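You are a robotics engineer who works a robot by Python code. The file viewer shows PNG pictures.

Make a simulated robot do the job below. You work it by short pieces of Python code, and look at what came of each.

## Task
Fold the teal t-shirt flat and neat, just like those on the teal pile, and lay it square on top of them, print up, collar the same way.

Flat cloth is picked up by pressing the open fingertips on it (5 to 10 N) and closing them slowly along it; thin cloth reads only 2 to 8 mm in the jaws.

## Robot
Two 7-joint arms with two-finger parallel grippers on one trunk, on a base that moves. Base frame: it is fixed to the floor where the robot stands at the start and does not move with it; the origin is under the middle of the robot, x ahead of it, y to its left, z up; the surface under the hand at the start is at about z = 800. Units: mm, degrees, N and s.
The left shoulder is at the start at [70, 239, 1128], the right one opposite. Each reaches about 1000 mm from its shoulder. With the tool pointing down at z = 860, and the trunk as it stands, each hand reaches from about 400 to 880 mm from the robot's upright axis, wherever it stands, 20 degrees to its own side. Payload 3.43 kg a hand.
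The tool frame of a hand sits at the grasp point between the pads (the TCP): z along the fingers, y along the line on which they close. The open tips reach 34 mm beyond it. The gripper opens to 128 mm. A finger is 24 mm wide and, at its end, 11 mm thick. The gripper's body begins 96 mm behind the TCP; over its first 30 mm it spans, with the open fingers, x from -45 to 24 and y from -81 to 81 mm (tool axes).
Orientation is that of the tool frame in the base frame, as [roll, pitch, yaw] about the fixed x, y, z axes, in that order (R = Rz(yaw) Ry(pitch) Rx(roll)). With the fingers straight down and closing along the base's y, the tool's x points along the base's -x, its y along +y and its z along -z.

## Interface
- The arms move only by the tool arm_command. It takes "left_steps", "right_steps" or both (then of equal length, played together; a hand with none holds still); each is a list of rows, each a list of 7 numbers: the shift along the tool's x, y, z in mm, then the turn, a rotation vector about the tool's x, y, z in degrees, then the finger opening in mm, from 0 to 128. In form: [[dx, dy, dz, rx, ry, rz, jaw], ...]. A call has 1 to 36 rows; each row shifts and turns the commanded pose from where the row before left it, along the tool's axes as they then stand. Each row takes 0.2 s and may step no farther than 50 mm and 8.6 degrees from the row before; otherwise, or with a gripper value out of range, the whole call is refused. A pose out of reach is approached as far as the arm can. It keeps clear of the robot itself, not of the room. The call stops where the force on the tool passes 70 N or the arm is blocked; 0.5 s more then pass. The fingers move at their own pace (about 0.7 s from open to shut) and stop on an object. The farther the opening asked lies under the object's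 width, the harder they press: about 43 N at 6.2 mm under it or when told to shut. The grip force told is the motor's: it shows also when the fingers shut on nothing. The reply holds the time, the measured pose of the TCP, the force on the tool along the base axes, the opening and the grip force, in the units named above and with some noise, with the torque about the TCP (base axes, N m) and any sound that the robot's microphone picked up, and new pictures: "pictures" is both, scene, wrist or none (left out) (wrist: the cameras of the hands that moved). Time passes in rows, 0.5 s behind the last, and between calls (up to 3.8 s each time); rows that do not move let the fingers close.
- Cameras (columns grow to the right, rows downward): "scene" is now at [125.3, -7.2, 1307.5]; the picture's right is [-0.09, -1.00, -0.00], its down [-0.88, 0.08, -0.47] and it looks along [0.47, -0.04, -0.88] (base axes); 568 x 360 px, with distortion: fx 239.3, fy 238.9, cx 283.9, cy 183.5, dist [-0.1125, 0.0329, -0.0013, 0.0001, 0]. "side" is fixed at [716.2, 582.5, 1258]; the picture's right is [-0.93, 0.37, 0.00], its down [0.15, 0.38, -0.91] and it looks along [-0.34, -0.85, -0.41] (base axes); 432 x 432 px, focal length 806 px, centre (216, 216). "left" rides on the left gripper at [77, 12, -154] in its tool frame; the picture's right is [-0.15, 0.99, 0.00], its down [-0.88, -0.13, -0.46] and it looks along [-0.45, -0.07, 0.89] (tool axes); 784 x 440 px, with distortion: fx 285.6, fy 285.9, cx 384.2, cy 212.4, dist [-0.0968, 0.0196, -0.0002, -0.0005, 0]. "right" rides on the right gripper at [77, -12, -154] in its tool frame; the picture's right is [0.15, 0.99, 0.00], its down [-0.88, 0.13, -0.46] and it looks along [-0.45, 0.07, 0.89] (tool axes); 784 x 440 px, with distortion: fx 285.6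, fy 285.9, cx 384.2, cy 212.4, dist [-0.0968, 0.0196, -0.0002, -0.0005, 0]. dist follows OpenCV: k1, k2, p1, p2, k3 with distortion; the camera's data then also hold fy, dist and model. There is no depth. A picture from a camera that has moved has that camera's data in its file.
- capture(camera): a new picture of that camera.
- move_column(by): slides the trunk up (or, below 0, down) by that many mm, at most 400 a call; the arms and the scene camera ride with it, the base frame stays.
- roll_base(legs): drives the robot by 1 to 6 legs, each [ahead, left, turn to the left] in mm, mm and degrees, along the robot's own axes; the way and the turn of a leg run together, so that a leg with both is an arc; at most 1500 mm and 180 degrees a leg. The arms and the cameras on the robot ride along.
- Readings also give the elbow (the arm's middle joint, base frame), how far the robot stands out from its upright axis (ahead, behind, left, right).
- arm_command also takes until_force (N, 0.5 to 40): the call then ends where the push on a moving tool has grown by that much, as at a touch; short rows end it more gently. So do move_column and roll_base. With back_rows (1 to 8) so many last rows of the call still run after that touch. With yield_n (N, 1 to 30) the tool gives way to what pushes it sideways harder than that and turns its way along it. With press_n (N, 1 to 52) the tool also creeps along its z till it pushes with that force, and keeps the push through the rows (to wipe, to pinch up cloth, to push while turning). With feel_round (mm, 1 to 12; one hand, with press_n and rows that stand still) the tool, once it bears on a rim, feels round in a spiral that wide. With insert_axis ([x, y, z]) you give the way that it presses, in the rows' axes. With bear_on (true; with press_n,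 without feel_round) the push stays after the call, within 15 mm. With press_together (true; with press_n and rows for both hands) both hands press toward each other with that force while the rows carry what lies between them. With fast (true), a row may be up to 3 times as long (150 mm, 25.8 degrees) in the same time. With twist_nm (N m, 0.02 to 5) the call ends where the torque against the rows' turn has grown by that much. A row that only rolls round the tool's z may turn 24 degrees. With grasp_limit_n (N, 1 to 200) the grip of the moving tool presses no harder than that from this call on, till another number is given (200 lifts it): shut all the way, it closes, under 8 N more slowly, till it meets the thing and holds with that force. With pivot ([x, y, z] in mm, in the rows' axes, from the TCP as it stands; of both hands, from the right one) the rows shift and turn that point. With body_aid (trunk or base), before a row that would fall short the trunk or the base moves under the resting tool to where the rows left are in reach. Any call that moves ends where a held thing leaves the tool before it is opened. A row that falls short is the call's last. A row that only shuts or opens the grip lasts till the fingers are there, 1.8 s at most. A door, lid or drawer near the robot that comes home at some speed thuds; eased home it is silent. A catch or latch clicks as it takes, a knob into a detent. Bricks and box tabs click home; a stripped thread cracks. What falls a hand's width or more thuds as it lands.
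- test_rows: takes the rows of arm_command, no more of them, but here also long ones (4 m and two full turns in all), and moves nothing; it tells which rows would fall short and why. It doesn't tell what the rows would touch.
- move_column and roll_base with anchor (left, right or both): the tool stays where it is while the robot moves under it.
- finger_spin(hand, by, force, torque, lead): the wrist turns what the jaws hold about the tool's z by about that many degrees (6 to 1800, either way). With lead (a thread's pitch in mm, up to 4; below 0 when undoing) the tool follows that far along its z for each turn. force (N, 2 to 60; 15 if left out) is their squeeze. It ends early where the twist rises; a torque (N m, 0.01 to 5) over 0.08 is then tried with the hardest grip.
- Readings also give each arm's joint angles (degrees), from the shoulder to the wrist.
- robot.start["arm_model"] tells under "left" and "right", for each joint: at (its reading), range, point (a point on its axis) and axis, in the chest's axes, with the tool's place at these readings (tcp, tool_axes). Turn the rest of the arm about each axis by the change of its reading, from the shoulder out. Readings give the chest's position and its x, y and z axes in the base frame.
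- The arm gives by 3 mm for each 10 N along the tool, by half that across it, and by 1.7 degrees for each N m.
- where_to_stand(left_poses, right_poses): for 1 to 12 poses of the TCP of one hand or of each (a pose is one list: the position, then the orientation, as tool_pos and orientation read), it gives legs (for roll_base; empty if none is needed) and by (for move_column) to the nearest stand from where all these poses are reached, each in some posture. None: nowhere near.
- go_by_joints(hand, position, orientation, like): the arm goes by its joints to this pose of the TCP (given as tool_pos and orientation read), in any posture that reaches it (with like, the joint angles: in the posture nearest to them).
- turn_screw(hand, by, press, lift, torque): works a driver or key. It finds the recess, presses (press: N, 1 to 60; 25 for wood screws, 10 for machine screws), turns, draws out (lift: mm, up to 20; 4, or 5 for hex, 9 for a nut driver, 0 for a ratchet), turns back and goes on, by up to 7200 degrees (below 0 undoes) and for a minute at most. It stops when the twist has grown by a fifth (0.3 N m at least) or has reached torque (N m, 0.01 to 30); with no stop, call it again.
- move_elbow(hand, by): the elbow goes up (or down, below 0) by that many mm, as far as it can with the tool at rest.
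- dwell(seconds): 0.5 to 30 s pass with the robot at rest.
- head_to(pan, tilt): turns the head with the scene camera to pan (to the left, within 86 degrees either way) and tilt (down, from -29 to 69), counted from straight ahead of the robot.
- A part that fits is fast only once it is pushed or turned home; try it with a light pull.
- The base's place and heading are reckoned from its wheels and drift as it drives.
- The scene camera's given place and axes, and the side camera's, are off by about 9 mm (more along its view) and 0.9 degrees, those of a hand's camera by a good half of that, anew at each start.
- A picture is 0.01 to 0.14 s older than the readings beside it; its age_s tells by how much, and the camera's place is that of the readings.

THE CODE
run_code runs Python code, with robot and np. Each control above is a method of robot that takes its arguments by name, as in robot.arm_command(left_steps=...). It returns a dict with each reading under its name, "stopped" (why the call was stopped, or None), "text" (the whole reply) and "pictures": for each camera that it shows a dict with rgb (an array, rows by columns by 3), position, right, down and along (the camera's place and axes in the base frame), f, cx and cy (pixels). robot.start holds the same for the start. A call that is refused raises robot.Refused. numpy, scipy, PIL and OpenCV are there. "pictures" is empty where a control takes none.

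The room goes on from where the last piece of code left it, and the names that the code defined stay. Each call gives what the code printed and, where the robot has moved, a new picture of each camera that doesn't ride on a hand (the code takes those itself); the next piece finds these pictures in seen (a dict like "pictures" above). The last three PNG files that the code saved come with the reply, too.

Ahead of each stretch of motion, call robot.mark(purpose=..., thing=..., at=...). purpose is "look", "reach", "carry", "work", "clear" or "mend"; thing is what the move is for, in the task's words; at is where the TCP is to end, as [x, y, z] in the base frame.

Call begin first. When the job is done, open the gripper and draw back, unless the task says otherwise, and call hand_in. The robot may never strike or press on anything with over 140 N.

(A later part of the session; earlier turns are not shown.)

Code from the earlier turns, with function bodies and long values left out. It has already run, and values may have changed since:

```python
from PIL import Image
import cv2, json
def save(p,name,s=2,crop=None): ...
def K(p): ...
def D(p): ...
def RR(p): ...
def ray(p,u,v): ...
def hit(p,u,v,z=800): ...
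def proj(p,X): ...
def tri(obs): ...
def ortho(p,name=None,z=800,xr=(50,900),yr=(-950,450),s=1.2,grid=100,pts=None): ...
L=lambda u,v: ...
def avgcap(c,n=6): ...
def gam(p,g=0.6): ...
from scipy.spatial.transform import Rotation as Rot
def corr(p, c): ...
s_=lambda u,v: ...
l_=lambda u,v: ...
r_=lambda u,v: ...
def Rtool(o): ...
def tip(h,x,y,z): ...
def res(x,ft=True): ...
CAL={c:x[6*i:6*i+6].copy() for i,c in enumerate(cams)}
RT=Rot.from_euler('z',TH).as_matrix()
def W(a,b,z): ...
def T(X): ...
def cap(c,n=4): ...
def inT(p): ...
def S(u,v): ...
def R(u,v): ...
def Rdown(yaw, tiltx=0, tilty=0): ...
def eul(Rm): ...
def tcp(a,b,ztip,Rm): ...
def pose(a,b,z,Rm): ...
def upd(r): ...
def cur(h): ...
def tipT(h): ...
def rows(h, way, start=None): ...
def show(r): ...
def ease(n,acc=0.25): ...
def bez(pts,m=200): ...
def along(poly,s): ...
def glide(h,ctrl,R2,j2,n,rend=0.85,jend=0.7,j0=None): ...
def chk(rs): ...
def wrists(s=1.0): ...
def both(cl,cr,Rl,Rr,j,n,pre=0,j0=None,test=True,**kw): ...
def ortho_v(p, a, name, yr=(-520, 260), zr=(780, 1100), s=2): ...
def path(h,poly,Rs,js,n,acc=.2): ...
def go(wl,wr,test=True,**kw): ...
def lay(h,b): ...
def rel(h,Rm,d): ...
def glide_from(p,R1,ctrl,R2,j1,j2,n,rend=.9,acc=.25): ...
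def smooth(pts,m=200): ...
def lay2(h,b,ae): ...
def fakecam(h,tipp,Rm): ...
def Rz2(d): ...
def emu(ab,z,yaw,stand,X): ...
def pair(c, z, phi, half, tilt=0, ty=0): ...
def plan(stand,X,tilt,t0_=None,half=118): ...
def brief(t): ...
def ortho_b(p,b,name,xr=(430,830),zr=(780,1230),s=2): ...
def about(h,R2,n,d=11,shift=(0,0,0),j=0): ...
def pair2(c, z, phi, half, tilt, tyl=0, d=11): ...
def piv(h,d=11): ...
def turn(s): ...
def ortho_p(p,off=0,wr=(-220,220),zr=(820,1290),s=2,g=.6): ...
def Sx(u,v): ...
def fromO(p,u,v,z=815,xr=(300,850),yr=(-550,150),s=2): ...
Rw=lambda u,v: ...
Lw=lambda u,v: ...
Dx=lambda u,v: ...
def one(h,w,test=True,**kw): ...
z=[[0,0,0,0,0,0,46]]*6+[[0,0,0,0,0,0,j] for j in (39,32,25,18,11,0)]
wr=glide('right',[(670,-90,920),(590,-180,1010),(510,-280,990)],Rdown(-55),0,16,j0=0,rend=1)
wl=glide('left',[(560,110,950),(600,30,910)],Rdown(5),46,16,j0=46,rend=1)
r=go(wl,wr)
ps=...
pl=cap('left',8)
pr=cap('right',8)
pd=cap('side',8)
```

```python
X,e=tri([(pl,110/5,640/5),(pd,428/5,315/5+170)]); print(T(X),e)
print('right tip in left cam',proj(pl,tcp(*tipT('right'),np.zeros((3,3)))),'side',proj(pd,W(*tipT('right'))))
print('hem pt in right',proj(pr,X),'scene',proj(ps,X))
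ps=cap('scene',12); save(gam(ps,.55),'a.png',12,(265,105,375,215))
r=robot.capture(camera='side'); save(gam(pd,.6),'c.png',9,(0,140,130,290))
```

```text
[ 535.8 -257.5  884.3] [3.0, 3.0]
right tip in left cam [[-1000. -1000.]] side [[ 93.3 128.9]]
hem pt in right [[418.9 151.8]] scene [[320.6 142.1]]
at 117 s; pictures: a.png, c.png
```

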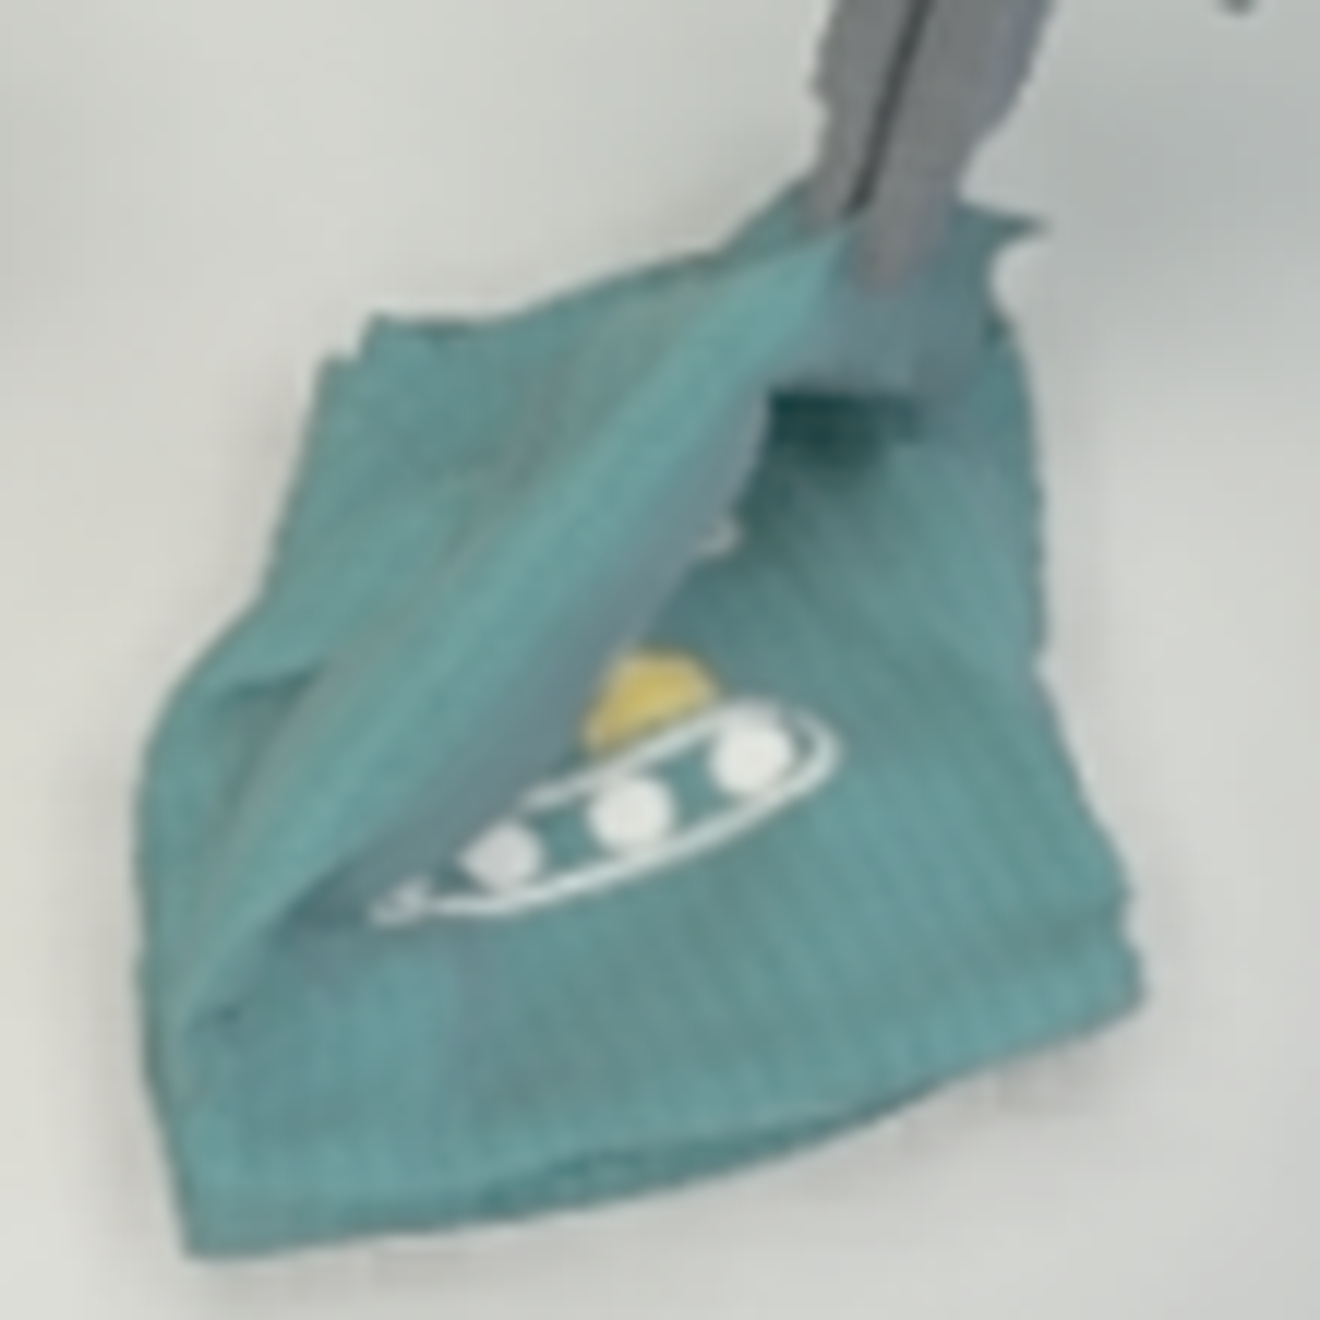

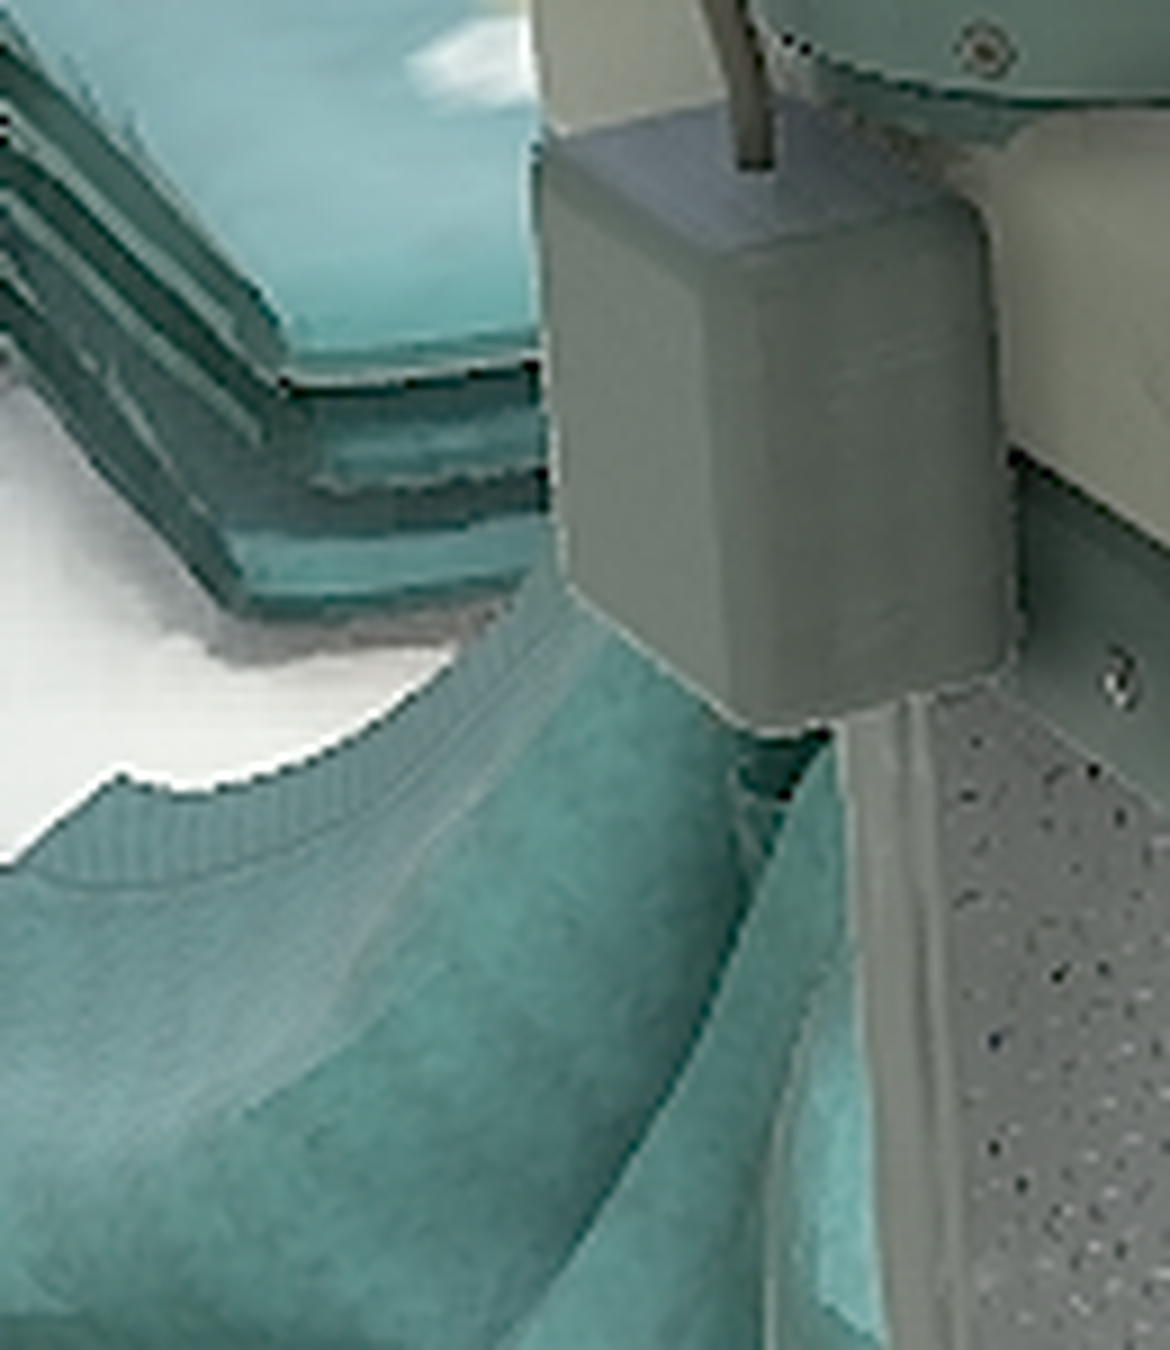

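```python
robot.mark(purpose='look',thing='teal t-shirt, what holds the hem corner',at=tcp(665,-70,900,Rdown(15,35)).tolist())
print(RT.T@Rdown(15,35)[:,2])
Rv=Rdown(15,35) if (RT.T@Rdown(15,35)[:,2])[1]<0 else Rdown(15,-35)
r=one('left',glide('left',[(665,-70,900)],Rv,46,9,j0=46,rend=1))
pl=cap('left',8); save(gam(pl,.6),'a.png',3.4,(0,0,480,330)); print(proj(pl,W(*tipT('right'))),proj(pl,W(536,-257,884)))
```

```text
[ 0.1 -0.6 -0.8]
(9, np.float64(15.1), np.float64(5.4))
t 120.1 stopped None
left tip [665.  -70.3 900.3] ori [-144.9, -0.3, -156.8] F [2.4, 0.8, -1.8] w 46.5 0.0 q [80.9, 33.3, -102.0, 96.5, -98.5, 39.0, -92.1] elb [440.0, 448.0, 1221.0]
right tip [ 508.7 -280.5  985.2] ori [179.6, 0.0, 133.2] F [0.0, 0.0, 0.2] w 4.0 28.5 q [103.6, 41.7, -113.3, 115.8, -87.3, 72.5, -61.6] elb [403.0, -502.0, 1355.0]
[5.7, -0.3, 1287.2] [1.9, -0.6, -0.1] [690.0, 300.0, 530.0, 580.0]
[[   3.  -124.8]] [[224.2 -25.1]]
at 120 s; pictures: scene, side, a.png
```

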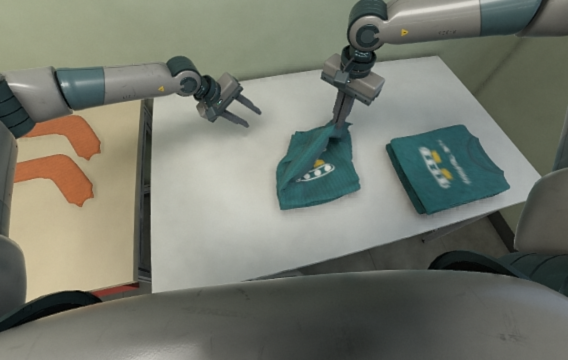

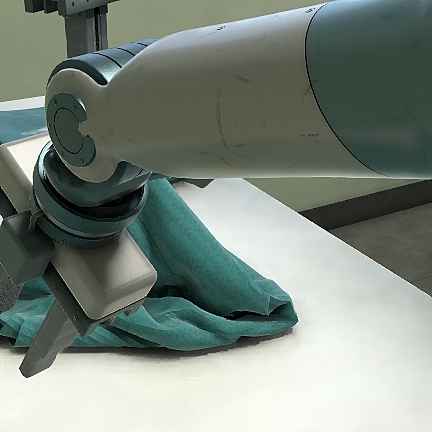

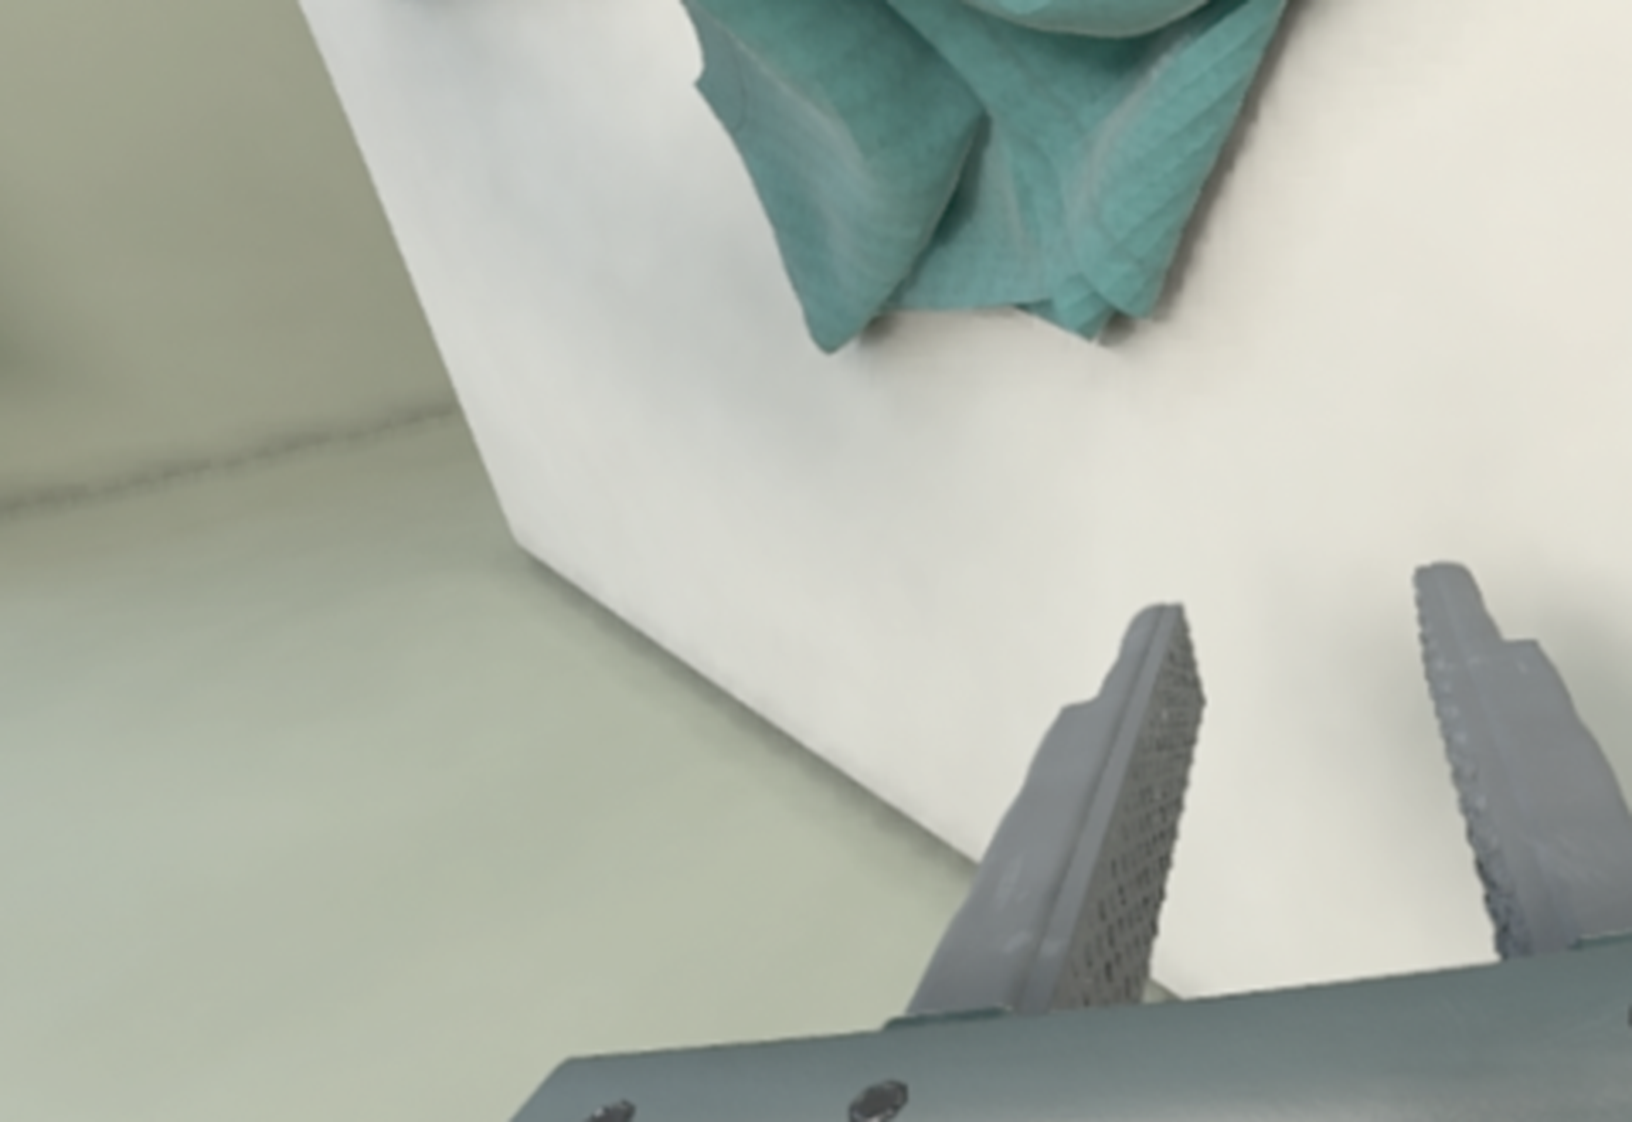

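```python
pts=[W(*tipT('right')),W(536,-257,884),W(560,-170,830)]
best=[]
import itertools
for yaw,tx,ty,a,b in itertools.product((-45,-20,15,45),(20,35,50),(0,15,30),(560,620,680),(-70,0)):
    Rm=Rdown(yaw,tx,ty); fc=fakecam('left',(a,b,900),Rm); uv=proj(fc,pts)
    if (uv[:,0]>30).all() and (uv[:,0]<750).all() and (uv[:,1]>15).all() and (uv[:,1]<230).all():
        d=np.degrees(Rot.from_matrix(cur('left')[1].T@Rm).magnitude())+np.linalg.norm(tipT('left')-[a,b,900])/5
        best.append((round(d),yaw,tx,ty,a,b,T(fc['position']).round().tolist(),uv.round().tolist()))
for x_ in sorted(best)[:14]: print(x_)
```

```text
(21, 15, 35, 0, 560, -70, [455.0, 24.0, 1046.0], [[107.0, 88.0], [243.0, 102.0], [342.0, 131.0]])
(24, 15, 35, 15, 620, -70, [563.0, 44.0, 1058.0], [[126.0, 26.0], [255.0, 71.0], [350.0, 100.0]])
(26, 15, 35, 0, 560, 0, [455.0, 94.0, 1046.0], [[82.0, 76.0], [208.0, 91.0], [297.0, 117.0]])
(30, 15, 50, 15, 620, -70, [553.0, 80.0, 1020.0], [[183.0, 43.0], [292.0, 73.0], [377.0, 96.0]])
(31, 15, 35, 15, 620, 0, [563.0, 114.0, 1058.0], [[108.0, 36.0], [224.0, 74.0], [306.0, 98.0]])
(36, 15, 35, 15, 560, -70, [503.0, 44.0, 1058.0], [[139.0, 102.0], [258.0, 130.0], [348.0, 158.0]])
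(36, 15, 50, 0, 560, -70, [447.0, 56.0, 1011.0], [[169.0, 80.0], [283.0, 93.0], [371.0, 125.0]])
(36, 15, 50, 30, 680, -70, [664.0, 93.0, 1020.0], [[212.0, 23.0], [306.0, 61.0], [383.0, 72.0]])
(38, -20, 35, 0, 680, -70, [648.0, 67.0, 1046.0], [[102.0, 113.0], [220.0, 106.0], [306.0, 82.0]])
(38, 15, 50, 15, 620, 0, [553.0, 150.0, 1020.0], [[178.0, 50.0], [272.0, 75.0], [342.0, 95.0]])
(39, 15, 35, 30, 620, -70, [614.0, 58.0, 1057.0], [[167.0, 57.0], [272.0, 106.0], [357.0, 131.0]])
(40, 15, 35, 15, 560, 0, [503.0, 114.0, 1058.0], [[121.0, 100.0], [228.0, 125.0], [307.0, 149.0]])
(40, 15, 50, 0, 560, 0, [447.0, 126.0, 1011.0], [[159.0, 69.0], [260.0, 81.0], [335.0, 108.0]])
(41, -20, 50, 0, 680, -70, [660.0, 98.0, 1011.0], [[171.0, 100.0], [268.0, 96.0], [342.0, 76.0]])
at 120 s; pictures: none, as the robot has not moved
```

```python
r=one('left',glide('left',[(665,-70,900)],Rdown(-20,35,0),46,7,j0=46,rend=1))
pl=cap('left',10); save(gam(pl,.55),'a.png',4.5,(40,20,400,270)); print(proj(pl,W(*tipT('right'))),proj(pl,W(536,-257,884)))
```

```text
(7, np.float64(2.2), np.float64(6.7))
t 121.9 stopped None
left tip [664.7 -70.6 899.9] ori [-145.0, 0.2, 168.1] F [1.8, -0.2, -2.0] w 46.5 0.0 q [76.7, 27.2, -92.5, 75.4, -67.9, 59.6, -154.2] elb [455.0, 406.0, 1195.0]
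right tip [ 508.8 -280.6  985.1] ori [179.6, 0.0, 133.3] F [0.4, -0.5, -0.1] w 4.0 28.5 q [103.6, 41.7, -113.3, 115.8, -87.3, 72.5, -61.5] elb [403.0, -502.0, 1355.0]
[6.1, -0.6, 1287.2] [1.9, -0.6, -0.1] [760.0, 300.0, 480.0, 580.0]
[[114.2 127.7]] [[229.2 117.6]]
at 122 s; pictures: scene, side, a.png
```

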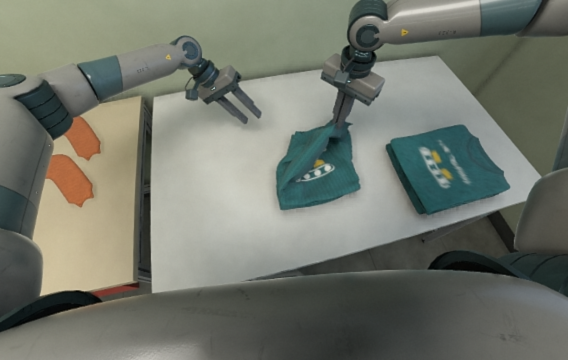

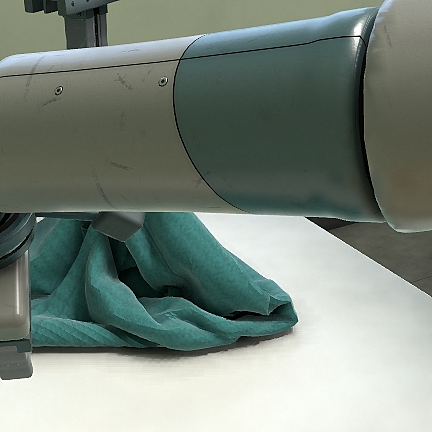

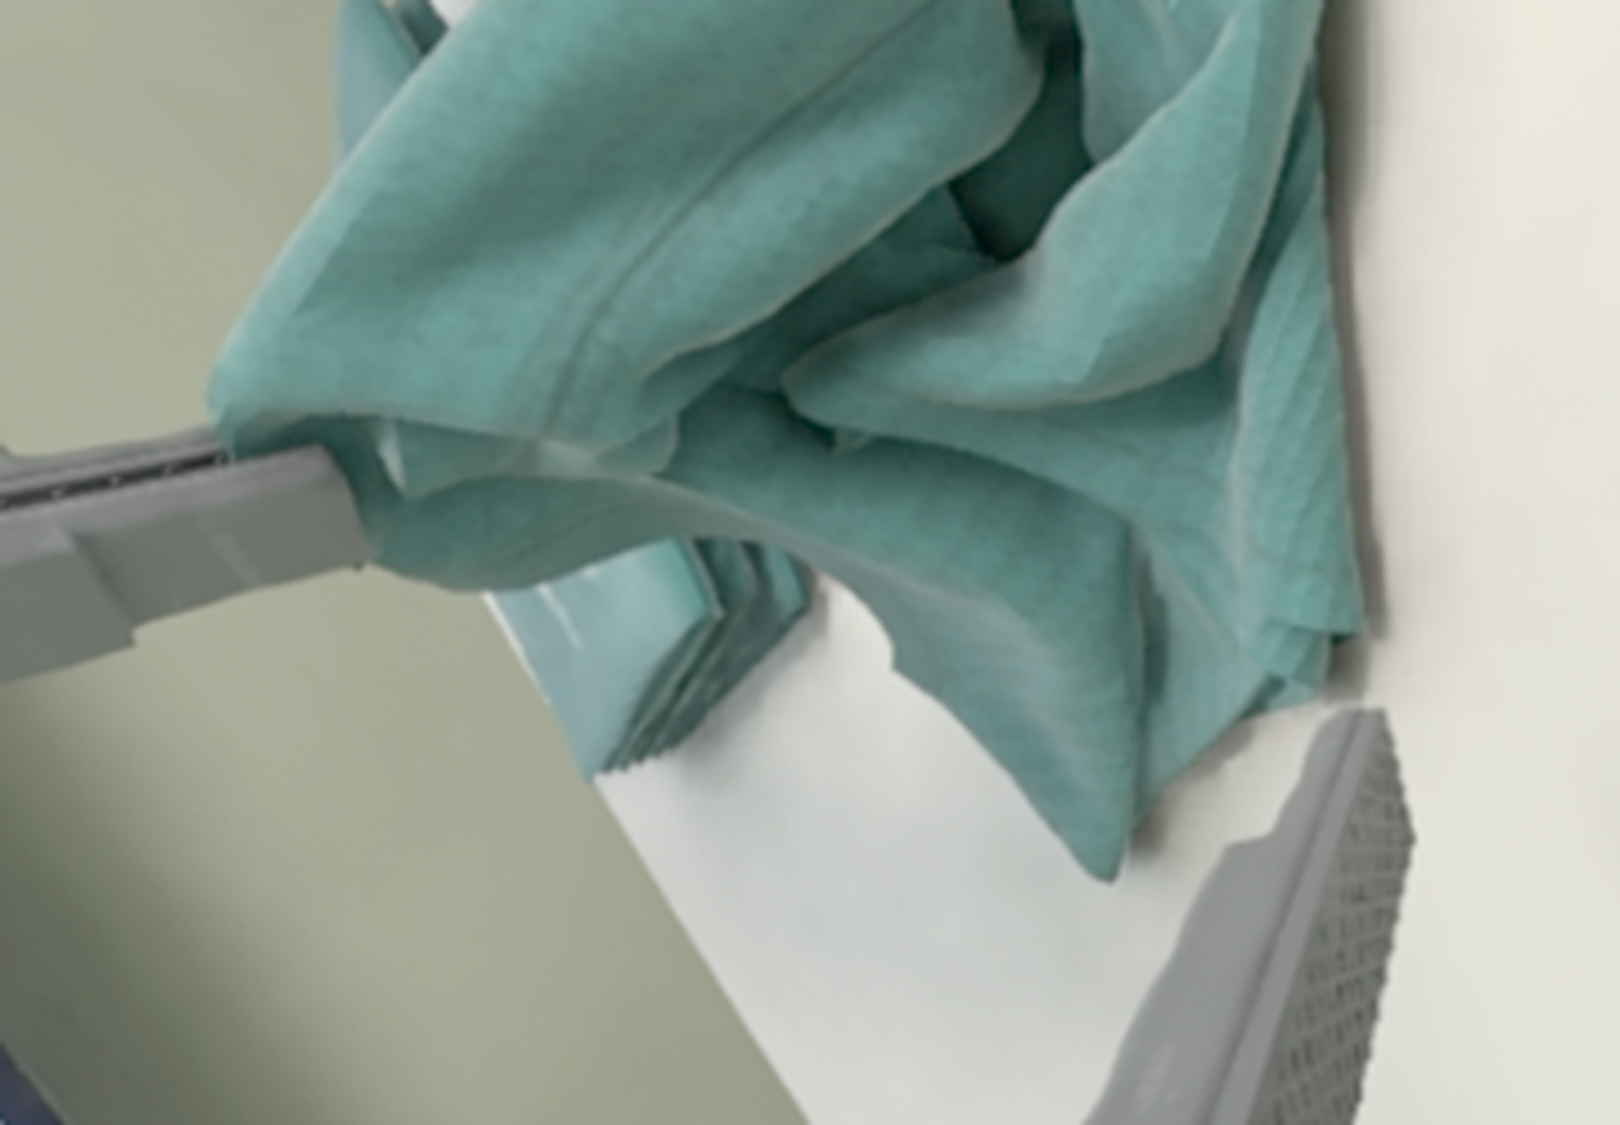

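```python
plA=corr(fakecam('left',(600.3,29.,909.8),Rtool([179.9,0.0,-166.8])),CAL['left']); PLB=pl
B_=lambda u,v:(PLB,(u+.5)/4.5-.5+40,(v+.5)/4.5-.5+20); A_=lambda u,v:(plA,(u+.5)/5-.5,(v+.5)/5-.5)
pd=cap('side',8)
Xs={}
for n,o in dict(top=[B_(782,378),A_(27,555)],hook=[B_(838,452),A_(115,658)],kink=[B_(1085,392),A_(655,683)],notch=[B_(1035,250),A_(745,425)],corner=[B_(1362,632),A_(955,985)],sleeve=[B_(1045,60),A_(660,95)],farsh=[B_(1105,880),A_(378,1196)]).items():
    X,e=tri(o); Xs[n]=X; print(n,T(X),e,'side px',proj(pd,X)[0])
im=gam(pd,.55)['rgb'][190:370,0:260]; im=cv2.resize(im,None,fx=6,fy=6,interpolation=cv2.INTER_CUBIC)
for n,X in Xs.items():
    u,v=proj(pd,X)[0]; c=(int((u+.5)*6),int((v+.5-190)*6)); cv2.circle(im,c,5,(255,0,0),-1); cv2.putText(im,n,c,0,.7,(255,255,0),2)
Image.fromarray(im).save('a.png'); save(gam(PLB,.45),'b.png',10,(170,50,330,160))
```

```text
top [ 522.9 -241.4  901.4] [1.0, 1.0] side px [100.1 219.1]
hook [ 538.8 -253.9  891. ] [0.4, 0.4] side px [ 81.9 226.9]
kink [ 556.  -197.5  855.7] [0.1, 0.1] side px [ 88.8 283.8]
notch [ 523.1 -169.2  860.6] [11.3, 11.3] side px [130.6 283.5]
corner [ 635.1 -194.8  812.9] [0.1, 0.1] side px [ 16.4 343.7]
sleeve [ 462.  -204.7  806.5] [8.9, 8.9] side px [171.2 299.1]
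farsh [ 675.1 -363.8  826.4] [0.2, 0.2] side px [-66.1 268.9]
at 122 s; pictures: a.png, b.png
```

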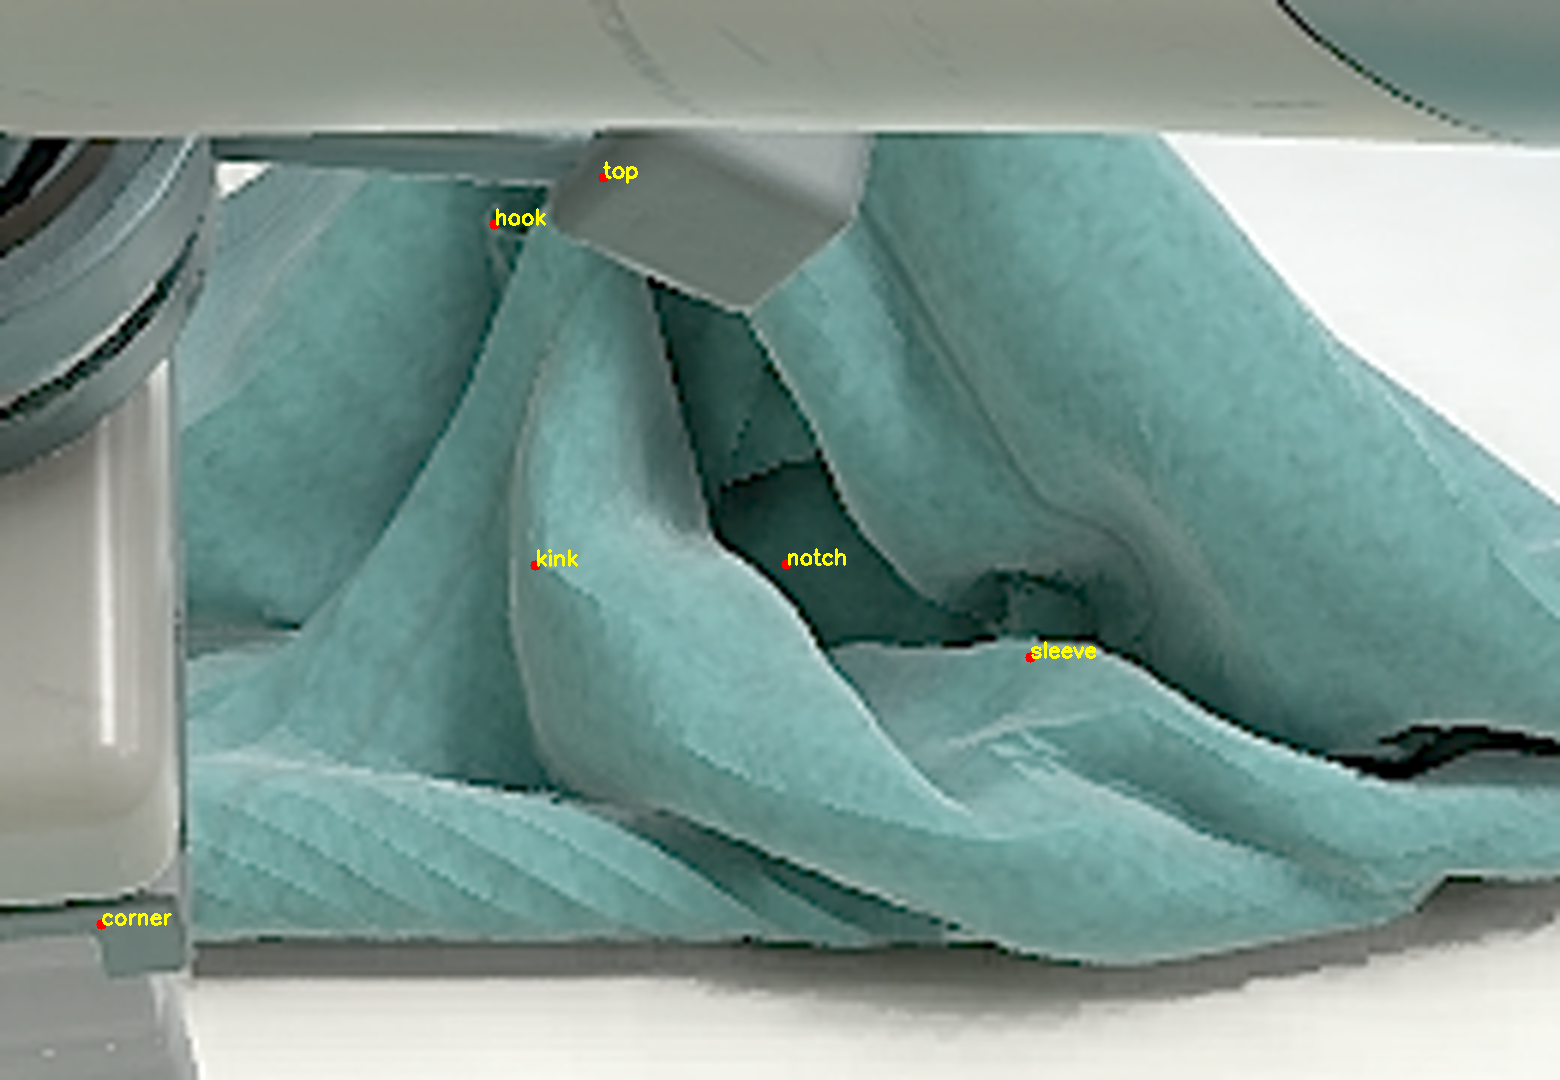

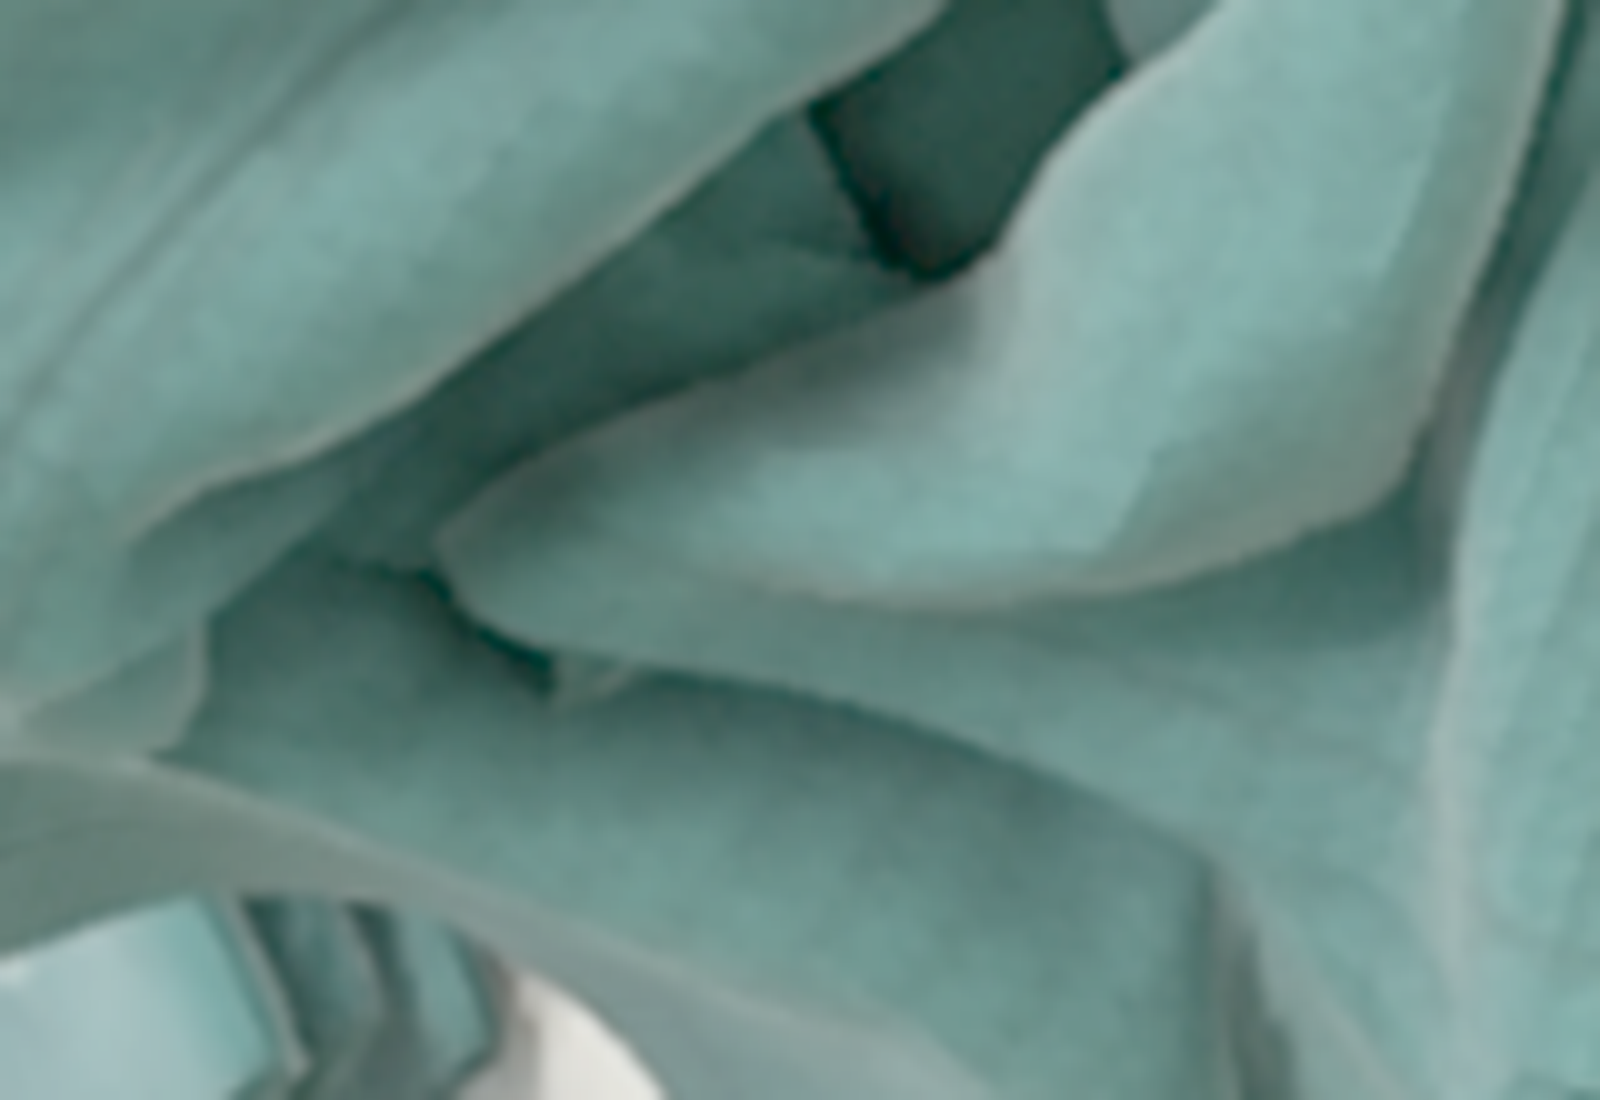

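```python
RG=Rdown(68,0,38); zg=RT.T@RG[:,2]; print(RT.T@RG)
G=np.array([529,-238,878.]); pre=G-55*zg
robot.mark(purpose='mend',thing='teal t-shirt, reach for the hem end of the side fold',at=tcp(*G,RG).tolist())
r=one('left',glide('left',[(630,-80,940),G-130*zg,pre],RG,54,17,j0=46,rend=.8))
if r:
    pl=cap('left',8); im=gam(pl,.55)['rgb'].copy(); im=cv2.resize(im[0:330,180:600],None,fx=3.5,fy=3.5,interpolation=cv2.INTER_CUBIC)
    for n,X in list(Xs.items())[:3]+[('f1',W(*G)+27*RG[:,1]),('f2',W(*G)-27*RG[:,1])]:
        u,v=proj(pl,X)[0]; c=(int((u+.5-180)*3.5),int((v+.5)*3.5)); cv2.circle(im,c,4,(255,0,0),-1); cv2.putText(im,n,c,0,.6,(255,255,0),1)
    Image.fromarray(im).save('a.png')
```

```text
[[-0.3 -0.9 -0.2]
 [-0.7  0.4 -0.6]
 [ 0.6  0.  -0.8]]
(17, np.float64(16.3), np.float64(8.7))
Traceback (most recent call last):
  File "code47", line 5, in <module>
    r=one('left',glide('left',[(630,-80,940),G-130*zg,pre],RG,54,17,j0=46,rend=.8))
  File "code38", line 7, in one
    r=upd(robot.arm_command(**{h+'_steps':rs},**kw)); show(r); return r
          ~~~~~~~~~~~~~~~~~^^^^^^^^^^^^^^^^^^^^^^^^
Refused: row 5 steps farther than a row can; nothing moved
at 122 s; pictures: scene, side
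```

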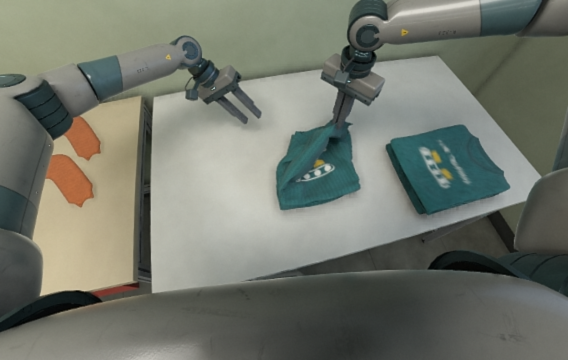

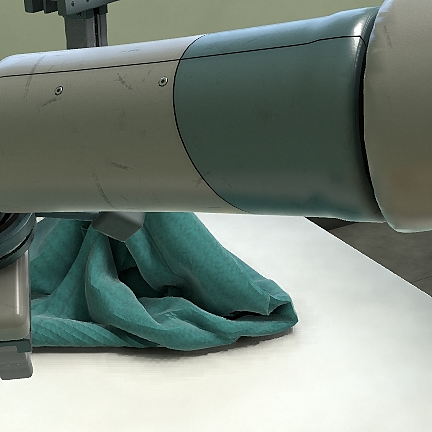

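```python
r=one('left',glide('left',[(630,-80,940),G-130*zg,pre],RG,54,19,j0=46,rend=.8))
def look_left(name='a.png'):
    global pl
    pl=cap('left',8); im=gam(pl,.55)['rgb'].copy(); im=cv2.resize(im[0:330,180:600],None,fx=3.5,fy=3.5,interpolation=cv2.INTER_CUBIC)
    for n,X in list(Xs.items())[:3]+[('f1',W(*G)+27*RG[:,1]),('f2',W(*G)-27*RG[:,1])]:
        u,v=proj(pl,X)[0]; c=(int((u+.5-180)*3.5),int((v+.5)*3.5)); cv2.circle(im,c,4,(255,0,0),-1); cv2.putText(im,n,c,0,.6,(255,255,0),1)
    Image.fromarray(im).save(name)
if r: look_left()
```

```text
(19, np.float64(14.6), np.float64(7.8))
t 125.9 stopped None
left tip [ 541.8 -207.2  921.6] ori [179.9, -37.9, -103.6] F [2.2, 0.8, -2.0] w 52.4 0.0 q [87.4, 16.2, -110.0, 90.6, -65.1, 38.2, -45.6] elb [489.0, 330.0, 1258.0]
right tip [ 508.7 -281.   985.1] ori [179.5, 0.0, 133.2] F [0.2, -0.2, 0.3] w 4.0 28.7 q [103.5, 41.7, -113.4, 115.8, -87.4, 72.4, -61.5] elb [404.0, -502.0, 1356.0]
[5.9, -1.1, 1288.4] [1.9, -0.6, -0.1] [660.0, 300.0, 410.0, 580.0]
at 126 s; pictures: scene, side, a.png
```

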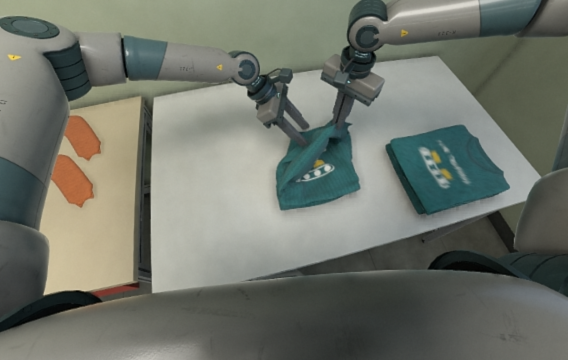

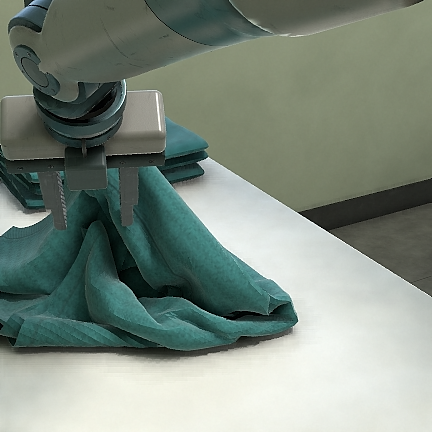

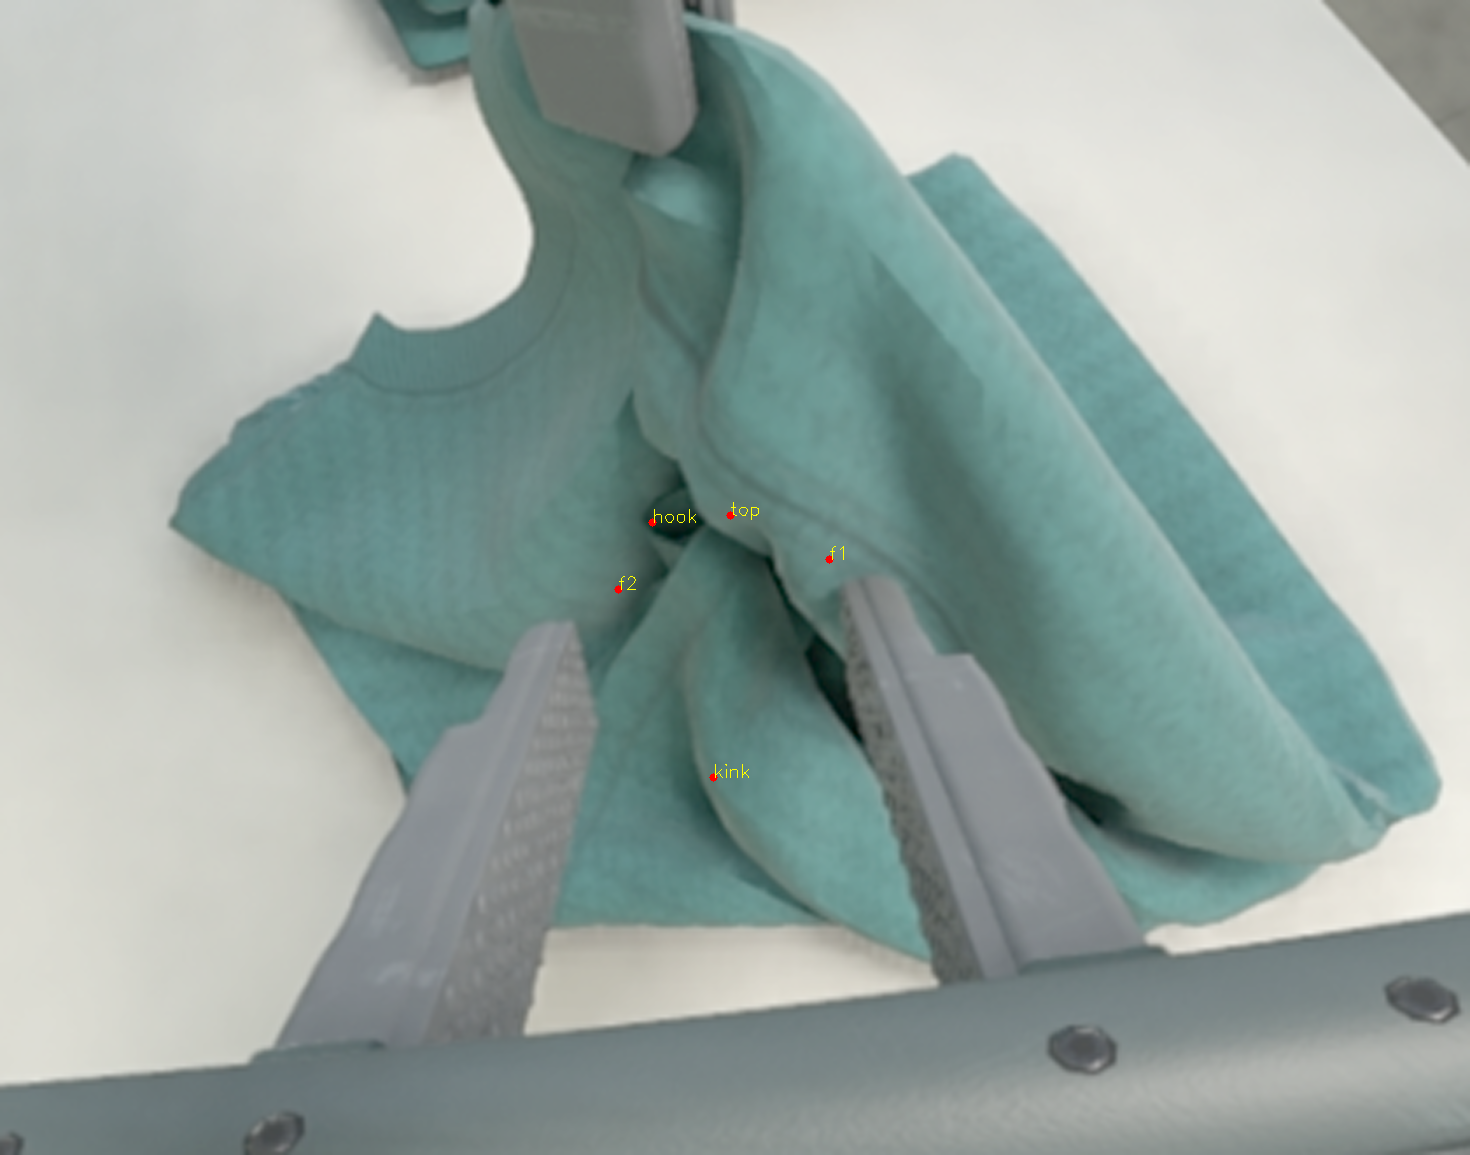

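```python
G=np.array([531,-236,874.])
r=one('left',glide('left',[G-25*zg,G],RG,44,6,j0=52))
look_left('a.png'); pd=cap('side',4); save(gam(pd,.55),'b.png',6,(0,170,220,330))
```

```text
(6, np.float64(12.6), np.float64(0.1))
t 127.8 stopped None
left tip [ 531.  -236.   873.4] ori [-179.8, -37.8, -103.9] F [2.1, 0.8, -1.4] w 43.1 0.1 q [83.7, 11.5, -112.5, 86.1, -66.4, 34.6, -46.2] elb [492.0, 295.0, 1229.0]
right tip [ 508.7 -281.   985. ] ori [179.5, 0.0, 133.2] F [0.2, 0.0, 0.1] w 4.0 28.1 q [103.6, 41.7, -113.3, 115.8, -87.3, 72.4, -61.5] elb [404.0, -502.0, 1355.0]
[5.9, -1.2, 1287.8] [1.9, -0.6, -0.1] [660.0, 300.0, 370.0, 580.0]
at 128 s; pictures: scene, side, a.png, b.png
```

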